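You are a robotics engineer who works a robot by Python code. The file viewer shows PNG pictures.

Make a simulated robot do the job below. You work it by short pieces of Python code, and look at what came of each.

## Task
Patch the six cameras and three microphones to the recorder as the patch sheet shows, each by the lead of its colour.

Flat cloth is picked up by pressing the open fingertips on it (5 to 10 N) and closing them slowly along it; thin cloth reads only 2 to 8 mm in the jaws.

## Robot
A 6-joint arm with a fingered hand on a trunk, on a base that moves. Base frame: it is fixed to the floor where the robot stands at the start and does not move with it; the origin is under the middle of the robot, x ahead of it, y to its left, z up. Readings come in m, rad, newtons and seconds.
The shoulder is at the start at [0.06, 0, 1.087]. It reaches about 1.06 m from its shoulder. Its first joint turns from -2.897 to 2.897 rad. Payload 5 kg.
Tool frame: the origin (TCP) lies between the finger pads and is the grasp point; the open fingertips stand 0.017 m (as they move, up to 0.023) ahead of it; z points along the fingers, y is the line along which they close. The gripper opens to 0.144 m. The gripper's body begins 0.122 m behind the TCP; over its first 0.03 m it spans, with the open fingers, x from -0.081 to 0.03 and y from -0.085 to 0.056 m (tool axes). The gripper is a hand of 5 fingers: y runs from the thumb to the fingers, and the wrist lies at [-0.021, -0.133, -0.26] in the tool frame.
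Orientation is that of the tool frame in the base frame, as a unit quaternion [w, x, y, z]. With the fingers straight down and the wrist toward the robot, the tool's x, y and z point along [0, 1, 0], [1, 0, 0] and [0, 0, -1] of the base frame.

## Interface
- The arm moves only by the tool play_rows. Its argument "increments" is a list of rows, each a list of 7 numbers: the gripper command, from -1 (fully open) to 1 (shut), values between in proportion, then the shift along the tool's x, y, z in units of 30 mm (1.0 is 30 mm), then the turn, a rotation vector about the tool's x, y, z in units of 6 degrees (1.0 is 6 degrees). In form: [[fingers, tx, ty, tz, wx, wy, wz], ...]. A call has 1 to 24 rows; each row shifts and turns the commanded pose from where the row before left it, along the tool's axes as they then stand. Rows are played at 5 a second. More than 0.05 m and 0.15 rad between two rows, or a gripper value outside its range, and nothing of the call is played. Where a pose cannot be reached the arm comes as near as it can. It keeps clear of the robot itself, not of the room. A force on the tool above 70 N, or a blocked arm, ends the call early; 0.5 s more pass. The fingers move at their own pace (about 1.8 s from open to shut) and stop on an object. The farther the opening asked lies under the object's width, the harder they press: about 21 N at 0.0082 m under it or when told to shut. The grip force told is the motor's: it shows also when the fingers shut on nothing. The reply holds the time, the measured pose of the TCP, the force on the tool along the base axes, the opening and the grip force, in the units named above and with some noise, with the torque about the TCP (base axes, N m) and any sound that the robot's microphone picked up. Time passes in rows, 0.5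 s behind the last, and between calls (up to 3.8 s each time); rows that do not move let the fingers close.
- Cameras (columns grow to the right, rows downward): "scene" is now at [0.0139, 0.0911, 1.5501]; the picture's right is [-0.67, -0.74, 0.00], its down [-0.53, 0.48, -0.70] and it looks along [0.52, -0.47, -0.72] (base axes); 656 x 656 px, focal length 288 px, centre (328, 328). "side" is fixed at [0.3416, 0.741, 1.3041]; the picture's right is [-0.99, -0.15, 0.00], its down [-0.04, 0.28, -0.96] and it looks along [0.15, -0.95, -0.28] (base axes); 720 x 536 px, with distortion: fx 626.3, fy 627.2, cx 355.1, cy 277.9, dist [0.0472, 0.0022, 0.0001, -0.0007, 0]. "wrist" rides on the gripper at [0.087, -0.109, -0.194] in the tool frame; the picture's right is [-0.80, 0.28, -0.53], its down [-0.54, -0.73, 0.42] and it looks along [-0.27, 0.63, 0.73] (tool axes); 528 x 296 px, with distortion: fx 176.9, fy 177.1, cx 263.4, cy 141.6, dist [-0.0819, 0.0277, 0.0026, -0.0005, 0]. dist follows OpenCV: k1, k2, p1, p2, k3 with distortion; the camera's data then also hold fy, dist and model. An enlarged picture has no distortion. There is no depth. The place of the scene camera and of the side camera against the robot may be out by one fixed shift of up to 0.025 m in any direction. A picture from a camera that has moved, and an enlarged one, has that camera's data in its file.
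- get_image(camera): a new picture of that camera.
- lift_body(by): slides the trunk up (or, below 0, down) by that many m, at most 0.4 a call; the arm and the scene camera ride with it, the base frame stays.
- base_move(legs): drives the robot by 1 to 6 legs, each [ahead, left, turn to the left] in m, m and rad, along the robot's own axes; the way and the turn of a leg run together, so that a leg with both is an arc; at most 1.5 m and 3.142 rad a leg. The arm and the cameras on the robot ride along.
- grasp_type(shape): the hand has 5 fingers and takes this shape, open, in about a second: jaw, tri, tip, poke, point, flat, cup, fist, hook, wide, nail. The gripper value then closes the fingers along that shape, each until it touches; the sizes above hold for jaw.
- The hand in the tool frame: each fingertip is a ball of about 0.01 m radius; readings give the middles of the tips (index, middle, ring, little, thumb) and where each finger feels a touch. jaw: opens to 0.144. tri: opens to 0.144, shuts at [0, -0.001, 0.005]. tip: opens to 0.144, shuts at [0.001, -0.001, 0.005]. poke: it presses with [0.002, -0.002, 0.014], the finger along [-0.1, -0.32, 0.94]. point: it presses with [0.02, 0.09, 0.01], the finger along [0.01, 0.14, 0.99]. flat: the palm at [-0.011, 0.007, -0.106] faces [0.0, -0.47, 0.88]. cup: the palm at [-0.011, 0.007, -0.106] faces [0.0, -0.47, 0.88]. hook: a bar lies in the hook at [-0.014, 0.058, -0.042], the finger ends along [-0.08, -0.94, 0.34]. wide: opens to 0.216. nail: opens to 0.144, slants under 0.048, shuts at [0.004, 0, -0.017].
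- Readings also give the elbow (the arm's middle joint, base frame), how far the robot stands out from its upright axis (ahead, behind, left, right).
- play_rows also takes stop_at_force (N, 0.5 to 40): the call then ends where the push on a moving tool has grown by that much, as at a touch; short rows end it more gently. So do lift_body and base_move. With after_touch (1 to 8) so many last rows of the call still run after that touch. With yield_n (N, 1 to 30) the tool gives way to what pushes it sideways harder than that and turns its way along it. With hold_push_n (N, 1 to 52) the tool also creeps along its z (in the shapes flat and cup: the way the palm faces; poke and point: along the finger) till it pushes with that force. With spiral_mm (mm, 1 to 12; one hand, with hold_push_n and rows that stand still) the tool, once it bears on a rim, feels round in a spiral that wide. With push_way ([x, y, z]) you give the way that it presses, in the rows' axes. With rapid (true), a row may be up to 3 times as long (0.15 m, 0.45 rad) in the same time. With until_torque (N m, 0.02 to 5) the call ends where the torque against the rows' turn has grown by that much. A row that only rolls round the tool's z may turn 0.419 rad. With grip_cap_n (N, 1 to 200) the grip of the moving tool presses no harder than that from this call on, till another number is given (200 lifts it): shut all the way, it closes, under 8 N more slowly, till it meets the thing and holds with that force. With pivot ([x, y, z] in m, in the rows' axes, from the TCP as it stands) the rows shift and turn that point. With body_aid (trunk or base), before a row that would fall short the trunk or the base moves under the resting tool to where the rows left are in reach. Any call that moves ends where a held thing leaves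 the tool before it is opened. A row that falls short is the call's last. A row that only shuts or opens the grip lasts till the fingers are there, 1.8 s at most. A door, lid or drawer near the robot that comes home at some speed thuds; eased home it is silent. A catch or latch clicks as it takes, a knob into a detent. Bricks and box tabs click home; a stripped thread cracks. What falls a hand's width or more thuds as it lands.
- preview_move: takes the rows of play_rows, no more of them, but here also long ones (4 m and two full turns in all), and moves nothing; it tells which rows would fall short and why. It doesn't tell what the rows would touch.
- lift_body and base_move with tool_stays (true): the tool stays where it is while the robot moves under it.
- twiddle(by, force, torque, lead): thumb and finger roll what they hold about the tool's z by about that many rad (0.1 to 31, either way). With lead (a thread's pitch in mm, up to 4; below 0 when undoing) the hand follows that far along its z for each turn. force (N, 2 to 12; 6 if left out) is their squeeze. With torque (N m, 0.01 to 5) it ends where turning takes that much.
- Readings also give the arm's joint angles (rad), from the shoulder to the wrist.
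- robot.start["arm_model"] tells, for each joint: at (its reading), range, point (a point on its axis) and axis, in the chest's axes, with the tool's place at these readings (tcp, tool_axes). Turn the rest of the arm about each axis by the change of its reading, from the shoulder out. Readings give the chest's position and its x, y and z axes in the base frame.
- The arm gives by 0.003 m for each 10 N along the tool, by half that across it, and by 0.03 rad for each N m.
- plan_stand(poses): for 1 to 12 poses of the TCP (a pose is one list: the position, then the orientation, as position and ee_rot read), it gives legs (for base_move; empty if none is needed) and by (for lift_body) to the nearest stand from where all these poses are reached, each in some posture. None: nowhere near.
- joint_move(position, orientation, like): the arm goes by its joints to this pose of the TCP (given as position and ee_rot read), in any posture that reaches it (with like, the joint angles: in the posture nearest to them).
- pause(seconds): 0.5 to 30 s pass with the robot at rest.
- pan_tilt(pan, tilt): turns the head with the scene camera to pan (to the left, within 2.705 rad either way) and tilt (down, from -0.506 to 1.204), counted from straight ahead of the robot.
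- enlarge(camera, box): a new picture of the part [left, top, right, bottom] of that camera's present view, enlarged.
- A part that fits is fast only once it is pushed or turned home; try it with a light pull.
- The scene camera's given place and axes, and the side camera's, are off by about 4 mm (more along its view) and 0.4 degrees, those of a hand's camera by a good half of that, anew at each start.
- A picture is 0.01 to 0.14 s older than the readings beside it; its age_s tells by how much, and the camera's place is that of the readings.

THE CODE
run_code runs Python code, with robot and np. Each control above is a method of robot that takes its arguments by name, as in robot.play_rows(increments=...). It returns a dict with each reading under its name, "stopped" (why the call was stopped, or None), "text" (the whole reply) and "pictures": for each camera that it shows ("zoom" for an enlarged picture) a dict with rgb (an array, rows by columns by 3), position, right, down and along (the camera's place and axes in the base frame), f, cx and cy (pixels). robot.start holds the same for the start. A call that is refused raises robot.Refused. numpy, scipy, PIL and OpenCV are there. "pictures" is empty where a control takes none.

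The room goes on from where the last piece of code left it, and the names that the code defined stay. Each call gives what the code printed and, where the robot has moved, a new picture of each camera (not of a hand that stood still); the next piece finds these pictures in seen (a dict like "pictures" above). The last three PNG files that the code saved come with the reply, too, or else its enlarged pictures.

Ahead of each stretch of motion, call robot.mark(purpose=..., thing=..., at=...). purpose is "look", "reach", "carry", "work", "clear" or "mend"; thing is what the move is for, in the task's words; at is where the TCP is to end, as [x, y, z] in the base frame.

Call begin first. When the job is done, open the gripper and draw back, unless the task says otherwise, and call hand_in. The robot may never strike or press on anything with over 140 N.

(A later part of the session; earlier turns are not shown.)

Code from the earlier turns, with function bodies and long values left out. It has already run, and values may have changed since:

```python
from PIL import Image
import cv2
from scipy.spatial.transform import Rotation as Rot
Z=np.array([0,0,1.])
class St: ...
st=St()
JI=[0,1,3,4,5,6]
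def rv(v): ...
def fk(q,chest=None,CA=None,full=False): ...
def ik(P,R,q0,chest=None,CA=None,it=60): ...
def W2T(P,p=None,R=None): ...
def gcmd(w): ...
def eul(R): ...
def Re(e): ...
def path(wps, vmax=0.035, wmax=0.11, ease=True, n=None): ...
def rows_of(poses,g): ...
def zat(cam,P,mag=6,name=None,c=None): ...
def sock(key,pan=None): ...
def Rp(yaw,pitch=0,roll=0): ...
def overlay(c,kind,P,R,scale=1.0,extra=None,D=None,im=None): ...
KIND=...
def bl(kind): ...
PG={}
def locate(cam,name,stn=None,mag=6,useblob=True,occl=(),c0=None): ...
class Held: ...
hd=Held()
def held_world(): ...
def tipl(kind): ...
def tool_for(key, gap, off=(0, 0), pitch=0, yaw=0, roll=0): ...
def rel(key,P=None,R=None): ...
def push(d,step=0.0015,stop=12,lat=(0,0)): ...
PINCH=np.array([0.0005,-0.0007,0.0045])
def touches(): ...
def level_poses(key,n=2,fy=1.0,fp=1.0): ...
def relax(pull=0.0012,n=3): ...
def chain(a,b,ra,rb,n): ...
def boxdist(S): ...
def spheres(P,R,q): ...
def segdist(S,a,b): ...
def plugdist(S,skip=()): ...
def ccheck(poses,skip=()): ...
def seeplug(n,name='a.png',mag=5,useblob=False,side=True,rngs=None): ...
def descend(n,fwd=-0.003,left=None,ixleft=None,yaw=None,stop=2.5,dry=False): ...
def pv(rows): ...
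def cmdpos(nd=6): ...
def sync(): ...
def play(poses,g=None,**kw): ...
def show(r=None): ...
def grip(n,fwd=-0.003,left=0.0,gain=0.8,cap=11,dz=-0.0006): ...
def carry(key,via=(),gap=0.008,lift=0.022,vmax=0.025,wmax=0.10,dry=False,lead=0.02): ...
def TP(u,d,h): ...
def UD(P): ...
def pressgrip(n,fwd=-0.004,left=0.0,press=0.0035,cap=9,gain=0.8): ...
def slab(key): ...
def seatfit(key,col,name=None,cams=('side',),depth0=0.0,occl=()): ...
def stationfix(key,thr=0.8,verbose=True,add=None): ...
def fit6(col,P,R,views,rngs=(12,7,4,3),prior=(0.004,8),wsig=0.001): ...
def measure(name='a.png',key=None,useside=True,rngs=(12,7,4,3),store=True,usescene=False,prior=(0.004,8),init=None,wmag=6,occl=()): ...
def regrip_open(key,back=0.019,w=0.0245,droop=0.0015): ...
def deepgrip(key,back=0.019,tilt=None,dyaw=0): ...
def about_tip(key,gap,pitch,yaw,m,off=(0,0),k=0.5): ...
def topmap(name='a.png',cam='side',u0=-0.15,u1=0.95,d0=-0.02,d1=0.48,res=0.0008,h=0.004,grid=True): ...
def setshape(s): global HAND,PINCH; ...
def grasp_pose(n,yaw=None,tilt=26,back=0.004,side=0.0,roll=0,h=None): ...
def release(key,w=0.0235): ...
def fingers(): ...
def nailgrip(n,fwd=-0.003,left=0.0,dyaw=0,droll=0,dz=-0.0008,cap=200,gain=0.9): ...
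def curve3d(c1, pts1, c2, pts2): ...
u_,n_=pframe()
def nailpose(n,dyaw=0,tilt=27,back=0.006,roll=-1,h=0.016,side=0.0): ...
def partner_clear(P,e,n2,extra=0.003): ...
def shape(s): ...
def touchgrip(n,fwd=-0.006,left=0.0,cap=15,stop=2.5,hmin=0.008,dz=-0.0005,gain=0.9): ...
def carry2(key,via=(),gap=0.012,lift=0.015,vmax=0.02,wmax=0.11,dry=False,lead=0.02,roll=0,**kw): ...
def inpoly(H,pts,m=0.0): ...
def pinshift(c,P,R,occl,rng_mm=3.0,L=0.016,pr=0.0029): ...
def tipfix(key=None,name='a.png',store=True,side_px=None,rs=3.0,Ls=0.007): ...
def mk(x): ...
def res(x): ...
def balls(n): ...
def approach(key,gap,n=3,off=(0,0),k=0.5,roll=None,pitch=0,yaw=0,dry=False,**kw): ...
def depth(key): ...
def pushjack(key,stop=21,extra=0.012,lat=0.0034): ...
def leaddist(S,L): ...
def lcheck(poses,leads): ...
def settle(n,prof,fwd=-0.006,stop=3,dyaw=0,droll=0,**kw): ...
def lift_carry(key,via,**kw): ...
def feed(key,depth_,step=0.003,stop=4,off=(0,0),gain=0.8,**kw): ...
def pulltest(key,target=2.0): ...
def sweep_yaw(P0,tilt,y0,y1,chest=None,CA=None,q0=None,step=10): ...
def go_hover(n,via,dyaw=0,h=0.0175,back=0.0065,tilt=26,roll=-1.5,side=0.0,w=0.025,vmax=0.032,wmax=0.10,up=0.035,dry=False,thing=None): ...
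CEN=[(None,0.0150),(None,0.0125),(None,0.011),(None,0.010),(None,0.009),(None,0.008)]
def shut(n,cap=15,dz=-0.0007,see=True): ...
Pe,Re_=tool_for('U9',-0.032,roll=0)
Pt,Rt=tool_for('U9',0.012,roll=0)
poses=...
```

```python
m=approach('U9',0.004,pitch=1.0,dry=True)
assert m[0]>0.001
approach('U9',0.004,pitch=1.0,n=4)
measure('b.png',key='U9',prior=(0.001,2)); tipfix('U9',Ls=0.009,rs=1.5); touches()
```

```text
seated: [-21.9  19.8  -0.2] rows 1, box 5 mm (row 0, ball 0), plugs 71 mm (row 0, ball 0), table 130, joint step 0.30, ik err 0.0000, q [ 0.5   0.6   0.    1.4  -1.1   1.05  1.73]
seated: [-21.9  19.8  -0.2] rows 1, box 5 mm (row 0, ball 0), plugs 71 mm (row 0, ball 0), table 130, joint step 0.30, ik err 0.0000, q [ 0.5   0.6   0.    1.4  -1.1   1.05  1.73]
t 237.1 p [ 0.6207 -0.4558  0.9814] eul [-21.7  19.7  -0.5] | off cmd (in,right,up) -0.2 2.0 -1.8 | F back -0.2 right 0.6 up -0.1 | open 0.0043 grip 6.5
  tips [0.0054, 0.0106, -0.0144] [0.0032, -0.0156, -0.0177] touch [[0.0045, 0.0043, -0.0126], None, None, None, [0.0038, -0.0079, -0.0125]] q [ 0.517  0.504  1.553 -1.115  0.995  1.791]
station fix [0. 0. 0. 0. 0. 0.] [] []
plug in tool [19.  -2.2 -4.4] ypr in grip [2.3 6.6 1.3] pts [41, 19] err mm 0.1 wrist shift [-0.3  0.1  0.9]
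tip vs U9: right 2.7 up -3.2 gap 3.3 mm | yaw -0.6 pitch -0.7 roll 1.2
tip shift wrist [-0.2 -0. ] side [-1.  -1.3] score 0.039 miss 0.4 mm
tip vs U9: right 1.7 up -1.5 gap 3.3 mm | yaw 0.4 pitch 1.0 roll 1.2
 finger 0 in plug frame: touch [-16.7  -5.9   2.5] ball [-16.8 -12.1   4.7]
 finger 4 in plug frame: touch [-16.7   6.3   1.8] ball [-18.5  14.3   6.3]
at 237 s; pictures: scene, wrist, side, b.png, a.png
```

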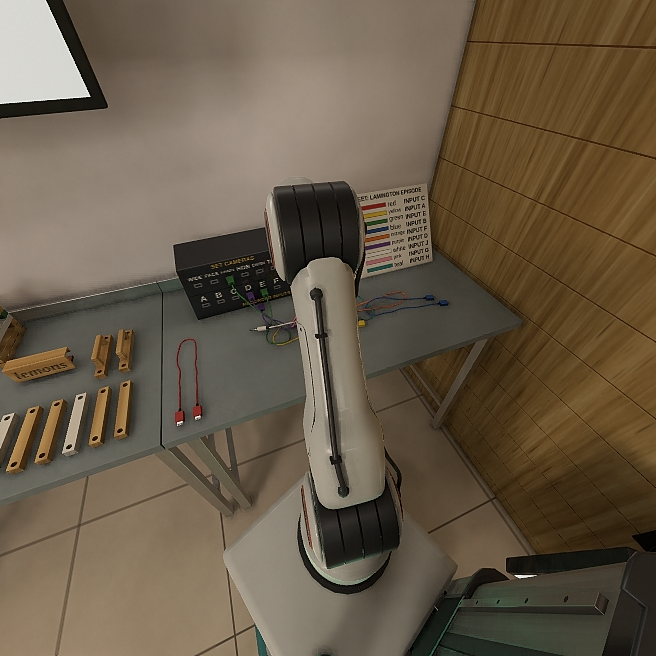

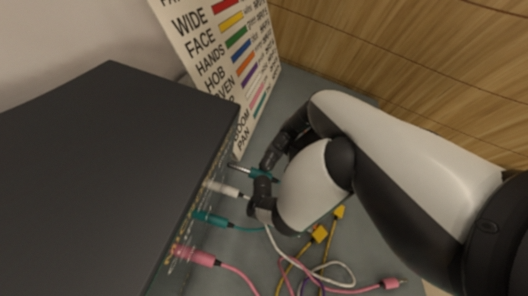

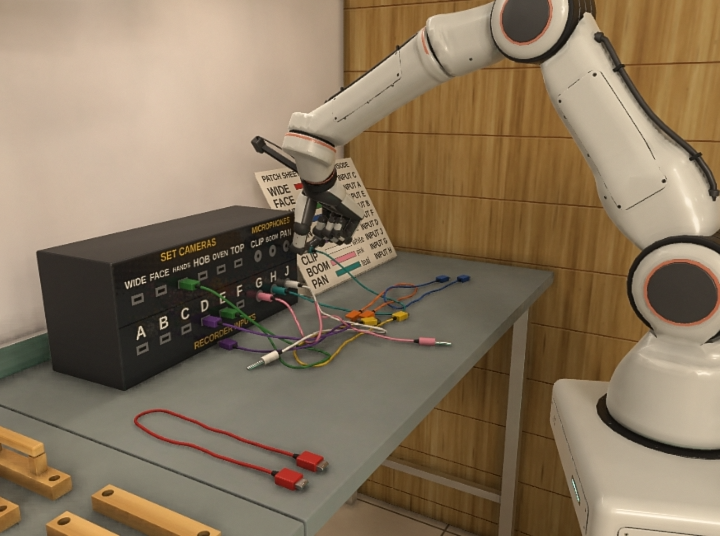

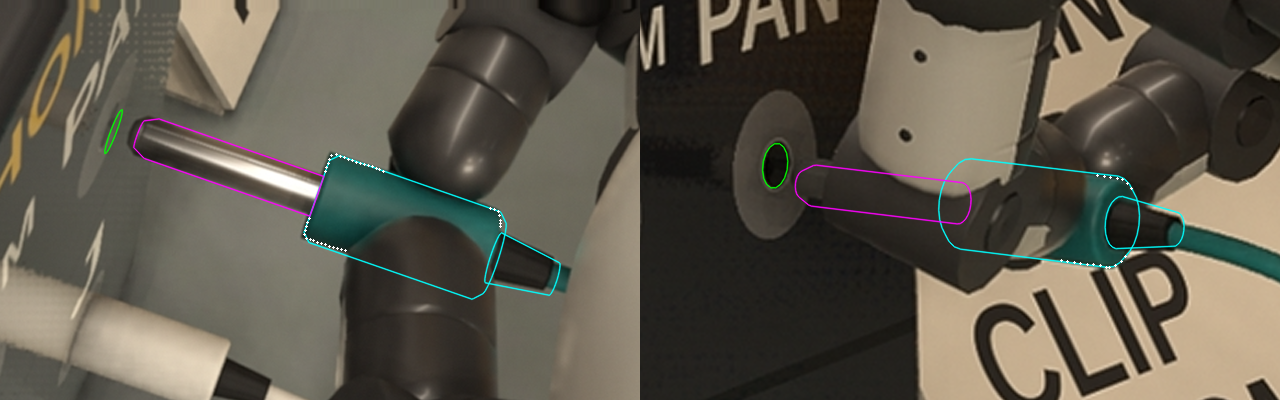

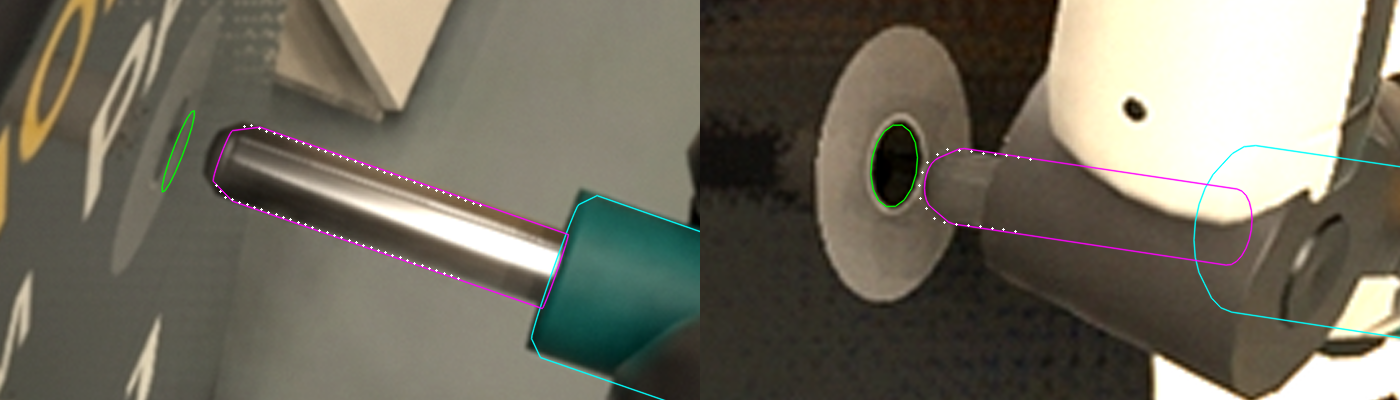

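```python
robot.mark(purpose='work',thing='teal plug into PAN',at=list(st.p+n_*0.032))
r=feed('U9',0.009,stop=4,gain=0.85,off=(0.0003,0)); show(); print('depth',depth('U9'))
if depth('U9')>0.005: r=pushjack('U9')
measure('b.png',key='U9',prior=(0.002,2),store=False,useside=True,init=(sock('U9')-n_*max(0,0.029-depth('U9')),held_world()[1])); touches()
```

```text
t 238.9 p [ 0.633  -0.4588  0.9829] eul [-21.7  19.7  -0.5] | off cmd (in,right,up) 0.1 2.1 -1.5 | F back 0.6 right 0.1 up -0.9 | open 0.0043 grip 7.0
  tips [0.0054, 0.0106, -0.0144] [0.0032, -0.0156, -0.0177] touch [[0.0039, 0.0038, -0.0128], None, None, None, [0.0044, -0.0086, -0.0135]] q [ 0.511  0.534  1.501 -1.108  1.016  1.768]
depth 0.009301793702302682
HEARD snap
t 240.9 p [ 0.6563 -0.4653  0.985 ] eul [-22.1  19.9  -0.2] | off cmd (in,right,up) -7.5 4.0 0.6 | F back 18.3 right -0.3 up -0.1 | open 0.0038 grip 21.0
  tips [0.0054, 0.0106, -0.0144] [0.0014, -0.0139, -0.0184] touch [[0.0028, 0.0053, -0.0113], None, None, None, [0.0036, -0.0067, -0.0123]] q [ 0.501  0.609  1.386 -1.096  1.059  1.726]
depth by hand 33.4
station fix [0. 0. 0. 0. 0. 0.] [] []
plug in tool [16.9 -0.1 -4.6] ypr in grip [0.3 7.5 1.6] pts [13, 21] err mm 0.06 wrist shift [-1.  -0.2  0.6]
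tip vs U9: right 3.3 up 0.6 gap -31.2 mm | yaw -2.9 pitch 0.4 roll 1.4
 finger 0 in plug frame: touch [-18.   -6.9   0.8] ball [-16.8 -12.1   4.7]
 finger 4 in plug frame: touch [-16.9   5.1   1.6] ball [-20.5  12.7   6.5]
at 241 s; pictures: scene, wrist, side, b.png
```

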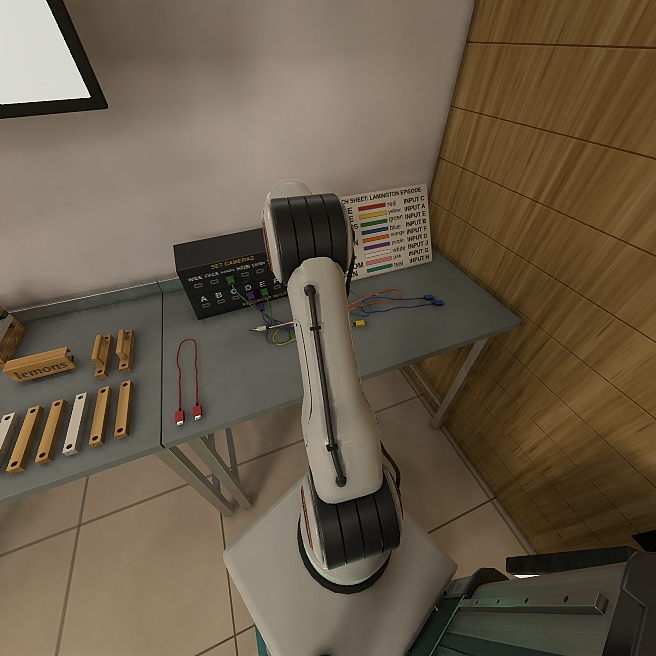

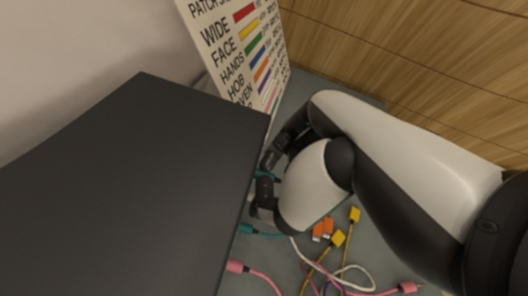

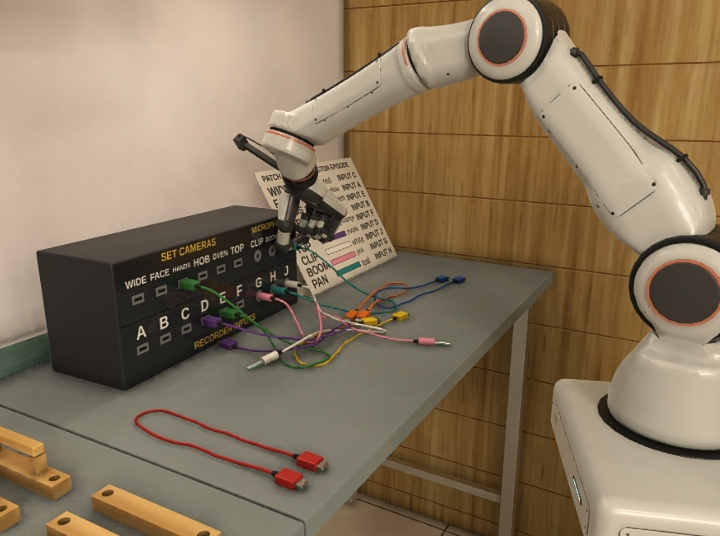

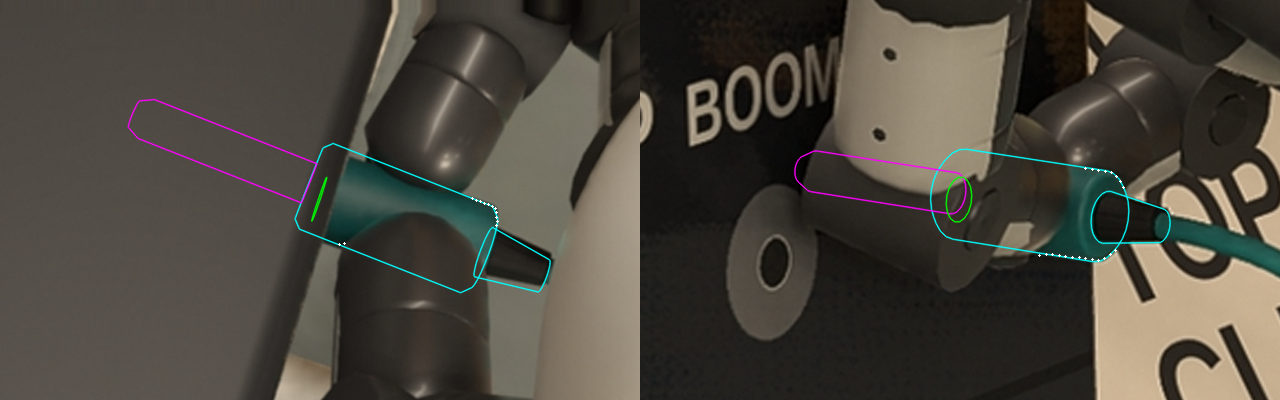

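```python
r=pulltest('U9',1.5)
r=release('U9',0.025)
e0=eul(st.cR); p=st.cp
poses=path([(p+Z*0.012-n_*0.003,e0),(p+Z*0.032-n_*0.016,e0),(TP(0.43,0.11,0.17),[-15,17,0])],vmax=0.03)
ccheck(poses); r=play(poses); show()
topmap('a.png')
z1=zat('side',TP(0.42,0.17,0.03),3.0); Image.fromarray(cv2.resize(z1['rgb'],None,fx=1.6,fy=1.6,interpolation=cv2.INTER_CUBIC)).save('b.png')
PG['pink2']=[TP(0.393,0.328,0.007),168]
f=locate('side','pink2'); print(UD(f['Pc']).round(4),round(f['yaw'],1),len(f['E']),round(f['e'],2)); PG['pink2']=[f['Pc'],f['yaw']]
Image.fromarray(overlay(f['c'],f['kind'],f['P'],Rp(f['yaw']),1.0,f['E'])).save('c.png')
```

```text
t 242.0 p [ 0.6545 -0.4658  0.985 ] eul [-21.5  19.8  -0.4] | off cmd (in,right,up) 1.4 1.9 0.6 | F back -5.4 right 0.4 up -2.2 | open 0.0027 grip 21.0
  tips [0.0054, 0.0106, -0.0144] [0.003, -0.0141, -0.0181] touch [[0.003, 0.004, -0.0112], None, None, None, [0.005, -0.0073, -0.0106]] q [ 0.504  0.592  1.41  -1.098  1.047  1.73 ]
rows 6, box 10 mm (row 0, ball 0), plugs 10 mm (row 0, ball 10), table 143, joint step 0.11, ik err 0.0001, q [ 0.54  0.28  0.    1.74 -1.04  0.95  1.6 ]
t 246.0 p [ 0.566  -0.4275  1.0299] eul [-14.9  17.2   0. ] | off cmd (in,right,up) 0.2 1.0 0.2 | F back -0.4 right 0.4 up 0.1 | open 0.0252 grip 0.3
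  tips [0.0037, 0.0234, -0.0163] [0.0032, -0.0241, -0.0184] touch None q [ 0.55   0.281  1.738 -1.03   0.944  1.597]
[0.3845 0.3326 0.007 ] 180.2 75 0.24
at 246 s; pictures: scene, wrist, side, a.png, b.png, c.png
```

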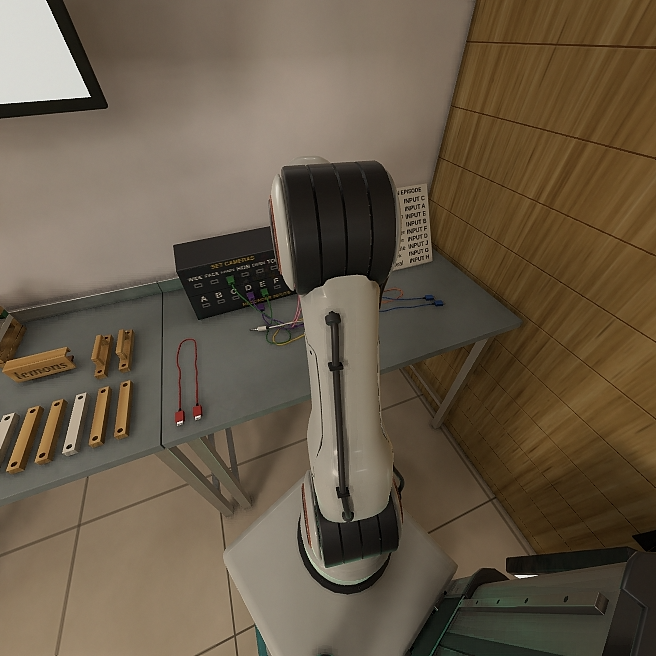

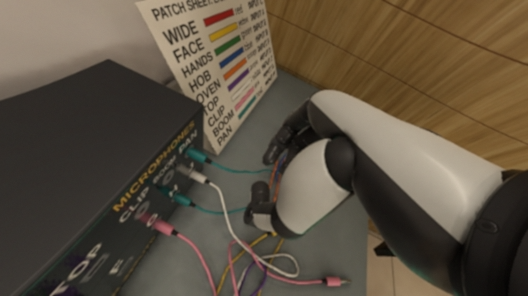

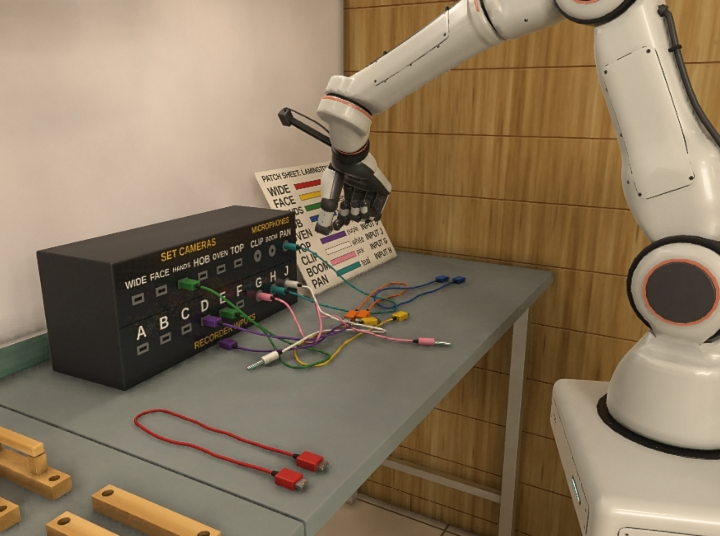

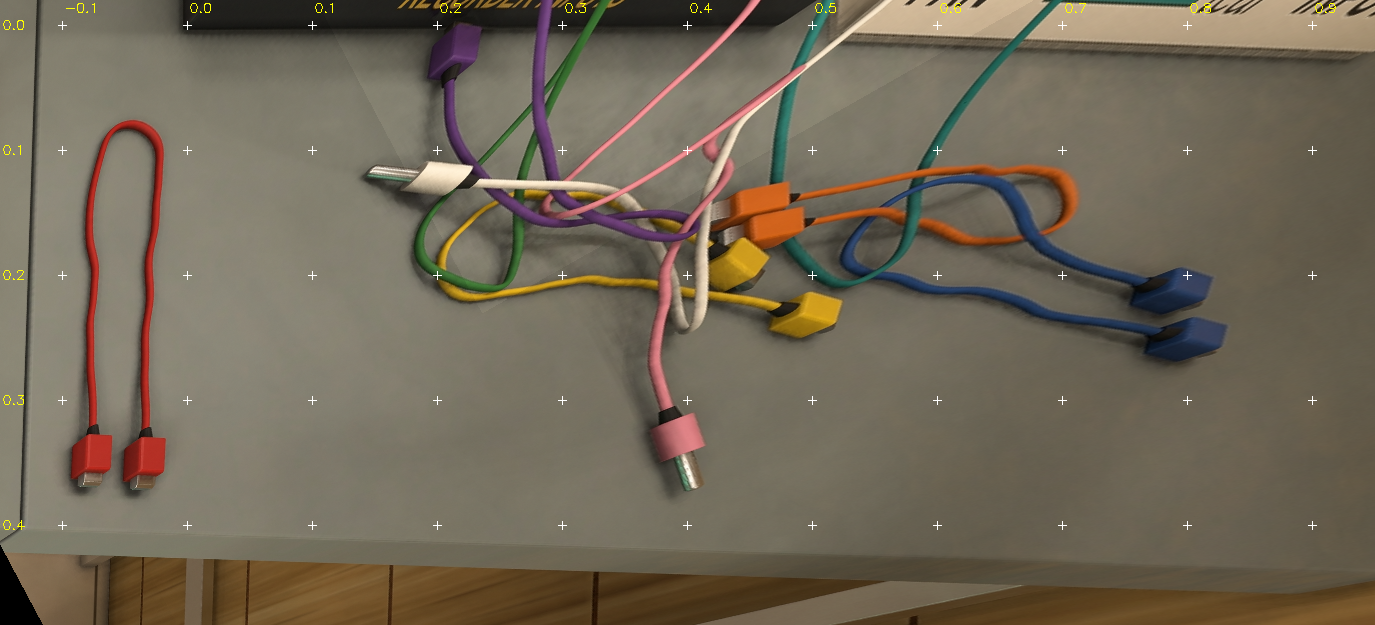

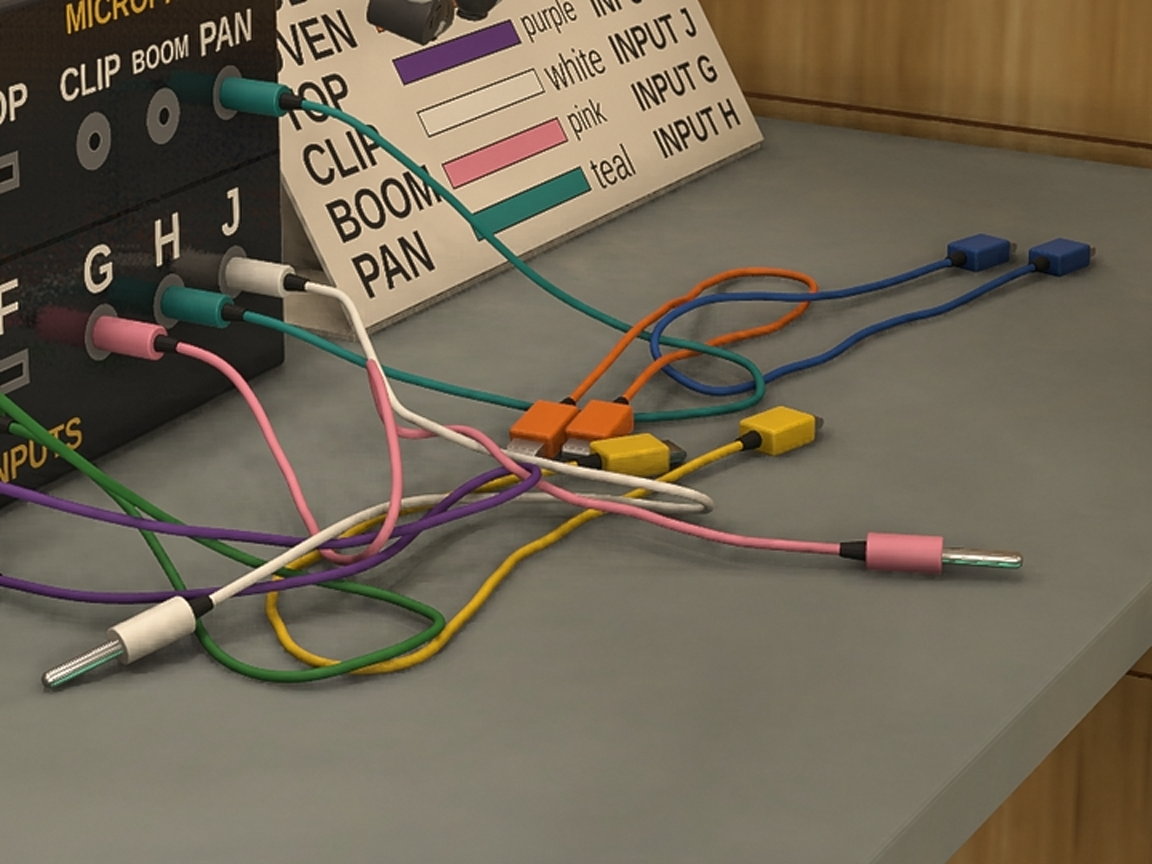

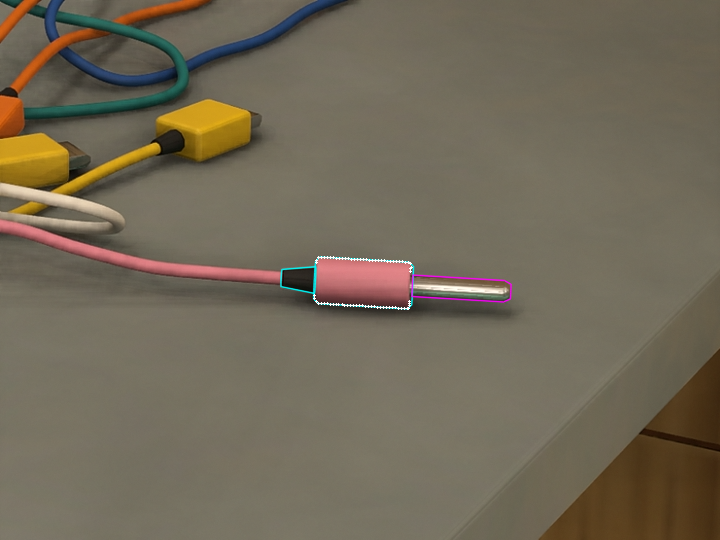

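```python
from scipy.interpolate import PchipInterpolator
def flipq(q):
    q=q.copy(); q[4]+=np.pi*(1 if q[4]<0 else -1); q[5]=-q[5]; q[6]+=np.pi*(-1 if q[6]>0 else 1); return q
def jplan(q0,qs,pts,vmax=0.03,wmax=0.125,jmax=0.17,ref=None,pe=None):
    # orientation from a joint-space curve through qs; the pinch follows the curve through pts; the last pose is pe
    ref=PINCH if ref is None else ref
    Qs=np.array([q0]+list(qs)); sq=np.r_[0,np.cumsum(np.abs(np.diff(Qs,axis=0)).max(1)+1e-6)]; fq=PchipInterpolator(sq/sq[-1],Qs,axis=0)
    P0,R0=fk(q0)[:2]; X=np.array([st.cp+st.cR@ref]+[p for s,p in pts]); fp=PchipInterpolator([0]+[s for s,p in pts],X,axis=0)
    ss=np.linspace(0,1,400); Rs=[fk(fq(s))[1] for s in ss]; c0=Rot.from_matrix(st.cR@Rs[0].T).as_rotvec(); c1=np.zeros(3) if pe is None else Rot.from_matrix(pe[1]@Rs[-1].T).as_rotvec()
    Rs=[rv(c0*(1-s)+c1*s)@R for s,R in zip(ss,Rs)]; Ps=np.array([fp(s)-R@ref for s,R in zip(ss,Rs)])
    dr=np.array([Rot.from_matrix(a.T@b).magnitude() for a,b in zip(Rs[:-1],Rs[1:])]); dq=np.abs(np.diff(fq(ss),axis=0)).max(1)
    L=np.r_[0,np.cumsum(np.max([np.linalg.norm(np.diff(Ps,axis=0),axis=1)/vmax,dr/wmax,dq/jmax],0))]
    m=int(np.ceil(L[-1]+2)); w=np.ones(m); w[0]=0.4;w[1]=0.8;w[-2]=0.65;w[-1]=0.25; tt=np.cumsum(w)/w.sum()*L[-1]; idx=np.round(np.interp(tt,L,np.arange(400))).astype(int)
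    return [(Ps[i],Rs[i]) for i in idx]
def qtrace(poses,q=None,every=3):
    q=st.q.copy() if q is None else q.copy(); out=[]
    for P,R in poses: q,e=ik(P,R,q); out.append(q.copy())
    for i in list(range(0,len(poses),every))+[len(poses)-1]: print(i,UD(poses[i][0]).round(3),eul(poses[i][1]).round(0),out[i][JI].round(2))
    return out
P,e=nailpose('pink2',2,h=0.0175,back=0.0068,tilt=26,roll=-1.5); Rg_=Re(e)
qg,err=ik(P+Z*0.03,Rg_,np.array([0.85,0.79,0,1.46,0.91,1.97,-1.54])); print(qg.round(2),err)
qm=(st.q+qg)/2; qm[5]=0.95
pin=P+Rg_@PINCH
poses=jplan(st.q,[qm,qg],[(0.45,TP(0.41,0.235,0.17)),(0.85,pin+Z*0.085),(1.0,pin+Z*0.03)],pe=(P,Rg_))
poses+=[(P+Z*0.016,Rg_),(P+Z*0.006,Rg_),(P+Z*0.0018,Rg_),(P,Rg_)]
qq=qtrace(poses); ccheck(poses)
```

```text
[ 0.78  0.76  0.    1.42 -0.57  2.15 -3.  ] 0.00425703331464071
0 [0.43  0.114 0.17 ] [-13.  15.  -0.] [ 0.55  0.28  1.74 -1.03  0.96  1.53]
3 [0.428 0.141 0.169] [ 2.  2. -1.] [ 0.56  0.26  1.73 -0.98  0.99  1.13]
6 [0.427 0.168 0.168] [ 18. -10.   3.] [ 0.56  0.26  1.72 -0.94  1.03  0.72]
9 [0.425 0.194 0.166] [ 37. -21.  10.] [ 0.56  0.25  1.72 -0.91  1.06  0.32]
12 [0.424 0.218 0.163] [ 59. -27.  21.] [ 0.55  0.24  1.75 -0.88  1.08 -0.06]
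15 [0.422 0.24  0.159] [ 82. -29.  33.] [ 0.53  0.22  1.79 -0.85  1.09 -0.42]
18 [0.418 0.262 0.153] [106. -26.  45.] [ 0.52  0.19  1.85 -0.82  1.09 -0.77]
21 [0.41  0.288 0.141] [124. -15.  53.] [ 0.5   0.19  1.89 -0.77  1.17 -1.15]
24 [0.401 0.313 0.122] [138.   1.  54.] [ 0.52  0.25  1.86 -0.7   1.33 -1.58]
27 [0.394 0.327 0.1  ] [149.  17.  46.] [ 0.58  0.36  1.76 -0.63  1.55 -2.02]
30 [0.39  0.33  0.074] [164.  27.  28.] [ 0.66  0.53  1.61 -0.58  1.81 -2.47]
33 [0.385 0.331 0.042] [178.  28.   5.] [ 0.75  0.7   1.46 -0.57  2.07 -2.88]
36 [0.383 0.331 0.017] [-178.   26.   -1.] [ 0.78  0.78  1.42 -0.55  2.11 -3.  ]
39 [0.383 0.331 0.001] [-178.   26.   -1.] [ 0.78  0.81  1.42 -0.53  2.08 -2.98]
39 [0.383 0.331 0.001] [-178.   26.   -1.] [ 0.78  0.81  1.42 -0.53  2.08 -2.98]
rows 40, box 105 mm (row 0, ball 12), plugs 80 mm (row 0, ball 10), table 7, joint step 0.16, ik err 0.0043, q [ 0.78  0.81  0.    1.42 -0.53  2.08 -2.98]
at 246 s; pictures: none, as the robot has not moved
```

```python
qg,err=ik(P+Z*0.03,Rg_,np.array([0.85,0.79,0,1.46,-2.23,-1.97,1.6])); print(qg.round(2),err)
for s in np.linspace(0,1,9):
    q=st.q+(qg-st.q)*s; p,R=fk(q)[:2]; print(round(s,2),UD(p+R@PINCH).round(3),eul(R).round(0))
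poses=jplan(st.q,[qg],[(0.45,TP(0.41,0.235,0.17)),(0.85,pin+Z*0.085),(1.0,pin+Z*0.03)],pe=(P,Rg_))
poses+=[(P+Z*0.016,Rg_),(P+Z*0.006,Rg_),(P+Z*0.0018,Rg_),(P,Rg_)]
qq=qtrace(poses,every=2); ccheck(poses)
print(robot.preview_move(increments=rows_of(poses[:24],[st.g]*24))['text'])
```

```text
[ 0.78  0.76  0.    1.42 -2.22 -2.15  1.62] 8.147563414975829e-06
0.0 [0.432 0.112 0.188] [-15.  17.   0.]
0.12 [0.438 0.034 0.207] [ 11.  19. -13.]
0.25 [ 0.407 -0.022  0.213] [ 38.  14. -22.]
0.38 [ 0.356 -0.043  0.198] [ 62.   6. -25.]
0.5 [ 0.303 -0.022  0.162] [ 87.  -0. -21.]
0.62 [0.269 0.038 0.114] [112.  -2. -14.]
0.75 [0.269 0.128 0.071] [136.   3.  -6.]
0.88 [0.308 0.231 0.045] [159.  13.  -1.]
1.0 [0.382 0.326 0.048] [-178.   26.   -1.]
0 [0.43  0.114 0.17 ] [-12.  18.  -2.] [ 0.55  0.25  1.79 -1.06  0.89  1.63]
2 [0.429 0.131 0.17 ] [ 1. 19. -8.] [ 0.58  0.14  1.98 -1.22  0.64  1.75]
4 [0.427 0.15  0.168] [ 16.  18. -15.] [ 0.64  0.05  2.14 -1.53  0.39  1.98]
6 [0.425 0.168 0.166] [ 30.  16. -20.] [ 0.73 -0.01  2.26 -2.45  0.19  2.75]
8 [0.422 0.186 0.164] [ 45.  12. -23.] [ 0.83 -0.06  2.33 -2.86  0.17  3.  ]
10 [0.418 0.204 0.16 ] [ 59.   7. -24.] [ 0.88 -0.1   2.37 -2.86  0.12  3.  ]
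12 [0.413 0.221 0.156] [ 72.   3. -24.] [ 0.74 -0.15  2.35 -2.86  0.04  3.  ]
14 [0.408 0.239 0.151] [ 86.   0. -21.] [ 1.14  0.07  2.19 -1.48 -1.    1.36]
16 [0.402 0.26  0.143] [ 99.  -2. -18.] [ 1.16  0.13  2.1  -1.63 -1.19  1.4 ]
18 [0.395 0.281 0.133] [113.  -2. -13.] [ 1.16  0.19  2.01 -1.75 -1.36  1.42]
20 [0.388 0.302 0.119] [126.   0.  -9.] [ 1.12  0.26  1.91 -1.87 -1.52  1.45]
22 [0.383 0.317 0.105] [139.   4.  -5.] [ 1.06  0.35  1.81 -1.97 -1.66  1.48]
24 [0.381 0.325 0.089] [152.   9.  -2.] [ 0.99  0.44  1.7  -2.06 -1.8   1.51]
26 [0.382 0.328 0.069] [164.  15.  -0.] [ 0.9   0.57  1.58 -2.13 -1.94  1.56]
28 [0.383 0.33  0.043] [176.  23.  -1.] [ 0.82  0.7   1.47 -2.19 -2.08  1.6 ]
30 [0.383 0.331 0.031] [-178.   26.   -1.] [ 0.78  0.76  1.42 -2.22 -2.15  1.62]
32 [0.383 0.331 0.007] [-178.   26.   -1.] [ 0.78  0.8   1.42 -2.25 -2.09  1.58]
34 [0.383 0.331 0.001] [-178.   26.   -1.] [ 0.78  0.81  1.42 -2.26 -2.08  1.57]
34 [0.383 0.331 0.001] [-178.   26.   -1.] [ 0.78  0.81  1.42 -2.26 -2.08  1.57]
rows 35, box 105 mm (row 0, ball 12), plugs 81 mm (row 0, ball 10), table 7, joint step 1.67, ik err 0.1687, q [ 0.78  0.81  0.    1.42 -2.26 -2.08  1.57]
would fall short: row 8, 9, 10, 11, 12, 13, 14, 15, 16, 17, 18, 19, 20, 21, 22, 23, 24 (row 8: joint 6 at its end (1 is at the shoulder); short by 0.006 m and 0.087 rad; another posture of the arm reaches the last pose; with body_aid the robot looks for a place from which the rows are in reach)
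fingertips at the last pose, as now bent (base frame): [[0.391, -0.294, 0.973], [0.392, -0.332, 1.02], [0.409, -0.35, 1.029], [0.422, -0.361, 1.036], [0.366, -0.333, 0.972]]
at 246 s; pictures: scene, wrist, side
```

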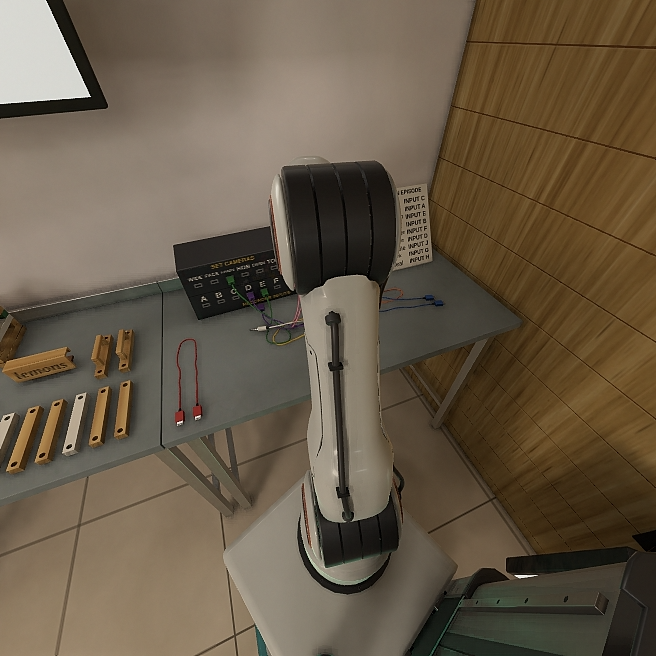

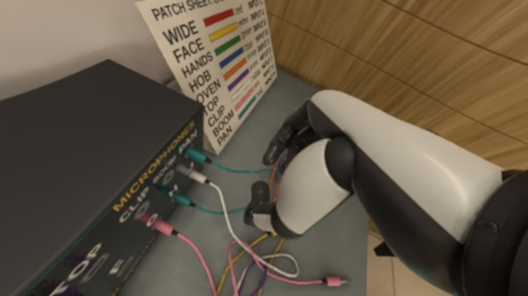

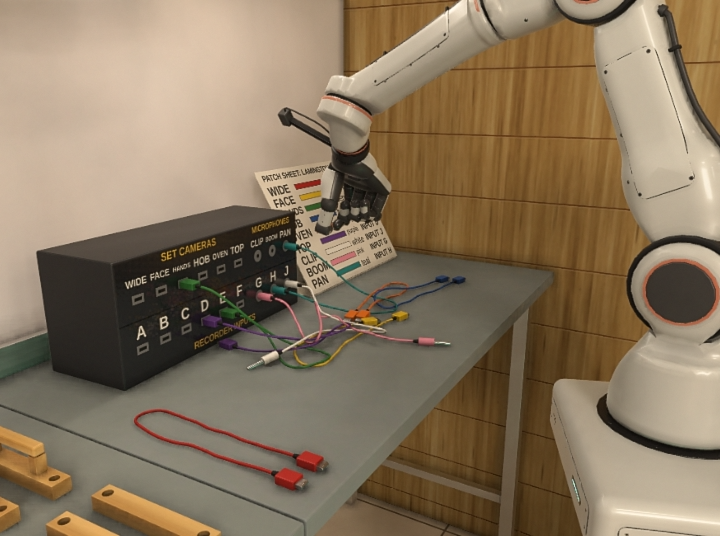

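```python
def wplan(q0,ws,pts,pe=None,vmax=0.03,wmax=0.125,jmax=0.17,ref=None,start=None,ease=(True,True)):
    # ws: [(s,(q5,q6,q7))]; pts: [(s,point of the pinch)]; the first three joints follow
    ref=PINCH if ref is None else ref; cp,cR=(st.cp,st.cR) if start is None else start
    fw=PchipInterpolator([0]+[s for s,w in ws],np.array([q0[4:7]]+[w for s,w in ws]),axis=0)
    fp=PchipInterpolator([0]+[s for s,p in pts],np.array([cp+cR@ref]+[p for s,p in pts]),axis=0)
    ss=np.linspace(0,1,241); q=q0.copy(); Qs=[]; Rs=[]
    for s in ss:
        q[4:7]=fw(s)
        for it in range(20):
            p,R,pp,ax=fk(q,None,None,True); x=p+R@ref; e=fp(s)-x
            if np.linalg.norm(e)<2e-5: break
            J=np.cross(ax[:3],x-pp[:3]).T; q[[0,1,3]]+=np.clip(np.linalg.solve(J,e),-0.2,0.2)
        Qs.append(q.copy()); Rs.append(R)
    Qs=np.array(Qs); c0=Rot.from_matrix(cR@Rs[0].T).as_rotvec(); c1=np.zeros(3) if pe is None else Rot.from_matrix(pe[1]@Rs[-1].T).as_rotvec()
    k=int(np.argmin(np.abs(Qs[:,5]))) if Qs[0,5]*Qs[-1,5]<0 else 120; s0=ss[k]
    Rs=[rv(c0*max(0,1-s/(0.8*s0))+c1*max(0,(s-s0-0.2*(1-s0))/(0.8*(1-s0))))@R for s,R in zip(ss,Rs)]; Ps=np.array([fp(s)-R@ref for s,R in zip(ss,Rs)])
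    dr=np.array([Rot.from_matrix(a.T@b).magnitude() for a,b in zip(Rs[:-1],Rs[1:])]); dq=np.abs(np.diff(Qs,axis=0)).max(1)
    L=np.r_[0,np.cumsum(np.max([np.linalg.norm(np.diff(Ps,axis=0),axis=1)/vmax,dr/wmax,dq/jmax],0))]
    m=int(np.ceil(L[-1]+0.8*ease[0]+1.1*ease[1])); w=np.ones(m)
    if ease[0]: w[0]=0.4;w[1]=0.8
    if ease[1]: w[-2]=0.65;w[-1]=0.25
    tt=np.cumsum(w)/w.sum()*L[-1]; idx=np.round(np.interp(tt,L,np.arange(241))).astype(int)
    return [(Ps[i],Rs[i]) for i in idx],Qs[idx]
def pvrows(poses):
    # preview of a long path: the rows as they are, in pieces of at most 24 is not possible, so thin the far part
    rows=rows_of(poses,[st.g]*len(poses)); return robot.preview_move(increments=rows)['text'].split('\n')[0]
ws=[(0.33,(-1.30,0.0,1.55)),(1.0,qg[4:7])]
poses,Qp=wplan(st.q,ws,[(0.45,TP(0.41,0.235,0.17)),(0.85,pin+Z*0.085),(1.0,pin+Z*0.03)],pe=(P,Rg_),ease=(True,False))
poses+=[(P+Z*0.016,Rg_),(P+Z*0.006,Rg_),(P+Z*0.0018,Rg_),(P,Rg_)]
print(len(poses),Qp[:,JI].min(0).round(2),Qp[:,JI].max(0).round(2))
qq=qtrace(poses,every=2); ccheck(poses)
print(pvrows(poses[:24]))
```

```text
34 [ 0.55 -0.1   1.42 -2.22 -2.15  1.55] [ 1.18  0.76  2.34 -1.04  0.9   1.62]
0 [0.43  0.115 0.17 ] [-12.  17.  -1.] [ 0.55  0.26  1.78 -1.05  0.91  1.6 ]
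2 [0.428 0.138 0.169] [ 1. 16. -6.] [ 0.58  0.15  1.95 -1.1   0.68  1.58]
4 [0.425 0.163 0.167] [ 15.  15. -10.] [ 0.65  0.04  2.11 -1.17  0.42  1.56]
6 [0.421 0.188 0.163] [ 29.  13. -14.] [ 0.74 -0.04  2.24 -1.25  0.14  1.55]
8 [0.416 0.214 0.158] [ 43.  10. -16.] [ 0.86 -0.09  2.32 -1.35 -0.16  1.55]
10 [0.41  0.239 0.151] [ 57.   7. -17.] [ 0.99 -0.09  2.34 -1.47 -0.47  1.55]
12 [0.402 0.264 0.141] [ 70.   6. -16.] [ 1.09 -0.06  2.32 -1.57 -0.74  1.56]
14 [0.394 0.288 0.129] [ 84.   5. -14.] [ 1.16  0.02  2.25 -1.68 -0.99  1.56]
16 [0.387 0.306 0.116] [ 98.   6. -11.] [ 1.18  0.12  2.15 -1.77 -1.2   1.57]
18 [0.383 0.317 0.104] [111.   7.  -9.] [ 1.16  0.22  2.03 -1.85 -1.38  1.57]
20 [0.381 0.324 0.092] [124.   9.  -7.] [ 1.12  0.33  1.9  -1.92 -1.55  1.58]
22 [0.38  0.326 0.082] [137.  11.  -5.] [ 1.06  0.42  1.78 -1.99 -1.68  1.59]
24 [0.381 0.327 0.069] [150.  14.  -3.] [ 0.98  0.52  1.66 -2.06 -1.82  1.6 ]
26 [0.381 0.329 0.053] [163.  18.  -1.] [ 0.9   0.63  1.55 -2.12 -1.96  1.6 ]
28 [0.382 0.33  0.038] [176.  23.  -1.] [ 0.82  0.72  1.46 -2.19 -2.09  1.61]
30 [0.383 0.331 0.017] [-178.   26.   -1.] [ 0.78  0.78  1.42 -2.24 -2.11  1.59]
32 [0.383 0.331 0.003] [-178.   26.   -1.] [ 0.78  0.8   1.42 -2.26 -2.08  1.57]
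33 [0.383 0.331 0.001] [-178.   26.   -1.] [ 0.78  0.81  1.42 -2.26 -2.08  1.57]
rows 34, box 106 mm (row 0, ball 12), plugs 81 mm (row 0, ball 10), table 7, joint step 0.15, ik err 0.0001, q [ 0.78  0.81  0.    1.42 -2.26 -2.08  1.57]
every row is in reach
at 246 s; pictures: scene, wrist, side
```

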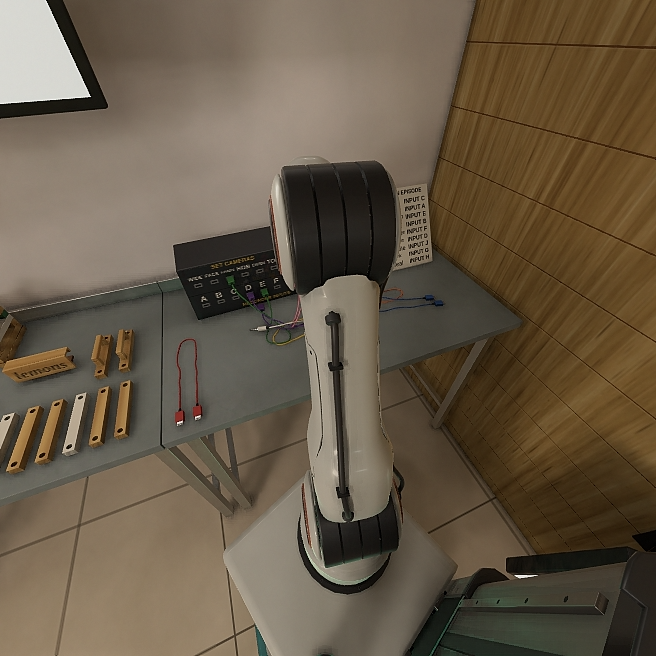

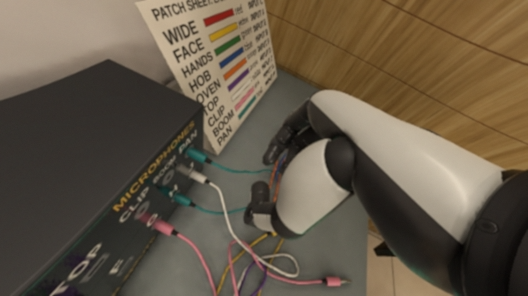

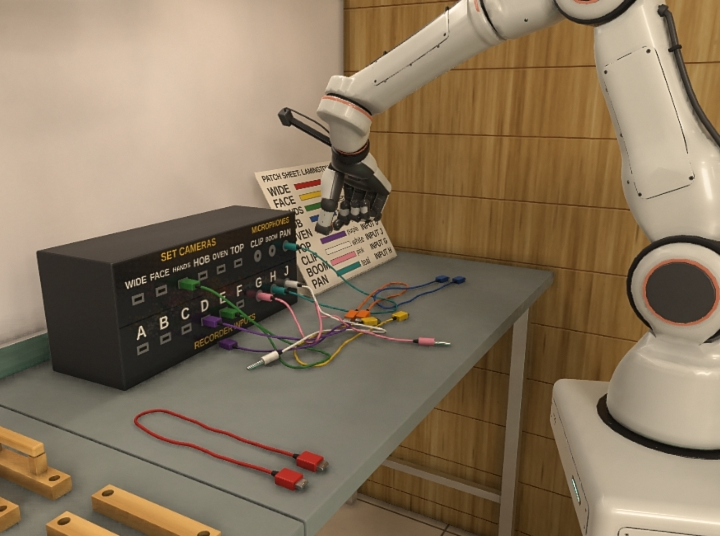

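```python
def play2(poses,Qp,g=None,k=None,**kw):
    k=min(24,len(poses)) if k is None else k
    r=play(poses[:k],g,**kw); dq=np.abs(st.q-Qp[min(k,len(Qp))-1]).max(); print('after row',k,'q',st.q[JI].round(2),'off plan %.2f'%dq,r['stopped'])
    if dq<0.25 and not r['stopped'] and k<len(poses): r=play(poses[k:],g,**kw)
    show(); return r
robot.mark(purpose='reach',thing='pink lead, second plug',at=list(P))
r=play2(poses,Qp,gcmd(0.025))
seeplug('pink2')
```

```text
after row 24 q [ 1.03  0.47  1.72 -2.03 -1.75  1.59] off plan 0.01 None
t 254.0 p [ 0.3722 -0.3122  0.8601] eul [-177.9   26.    -1.4] | off cmd (in,right,up) 0.4 2.0 -0.5 | F back 0.3 right -0.6 up -0.5 | open 0.0252 grip 0.0
  tips [0.0037, 0.0234, -0.0163] [0.0032, -0.0241, -0.0184] touch None q [ 0.784  0.812  1.419 -2.264 -2.077  1.564]
pink2 moved [ 0.3 -1.5  0. ] yaw 179.7 pts 73 err 0.22
   index ball from plug middle (fwd,left,over table) [ -4.6 -23.4  17.2]
   thumb ball from plug middle (fwd,left,over table) [-7.4 24.  17.8]
at 254 s; pictures: scene, wrist, side, a.png
```

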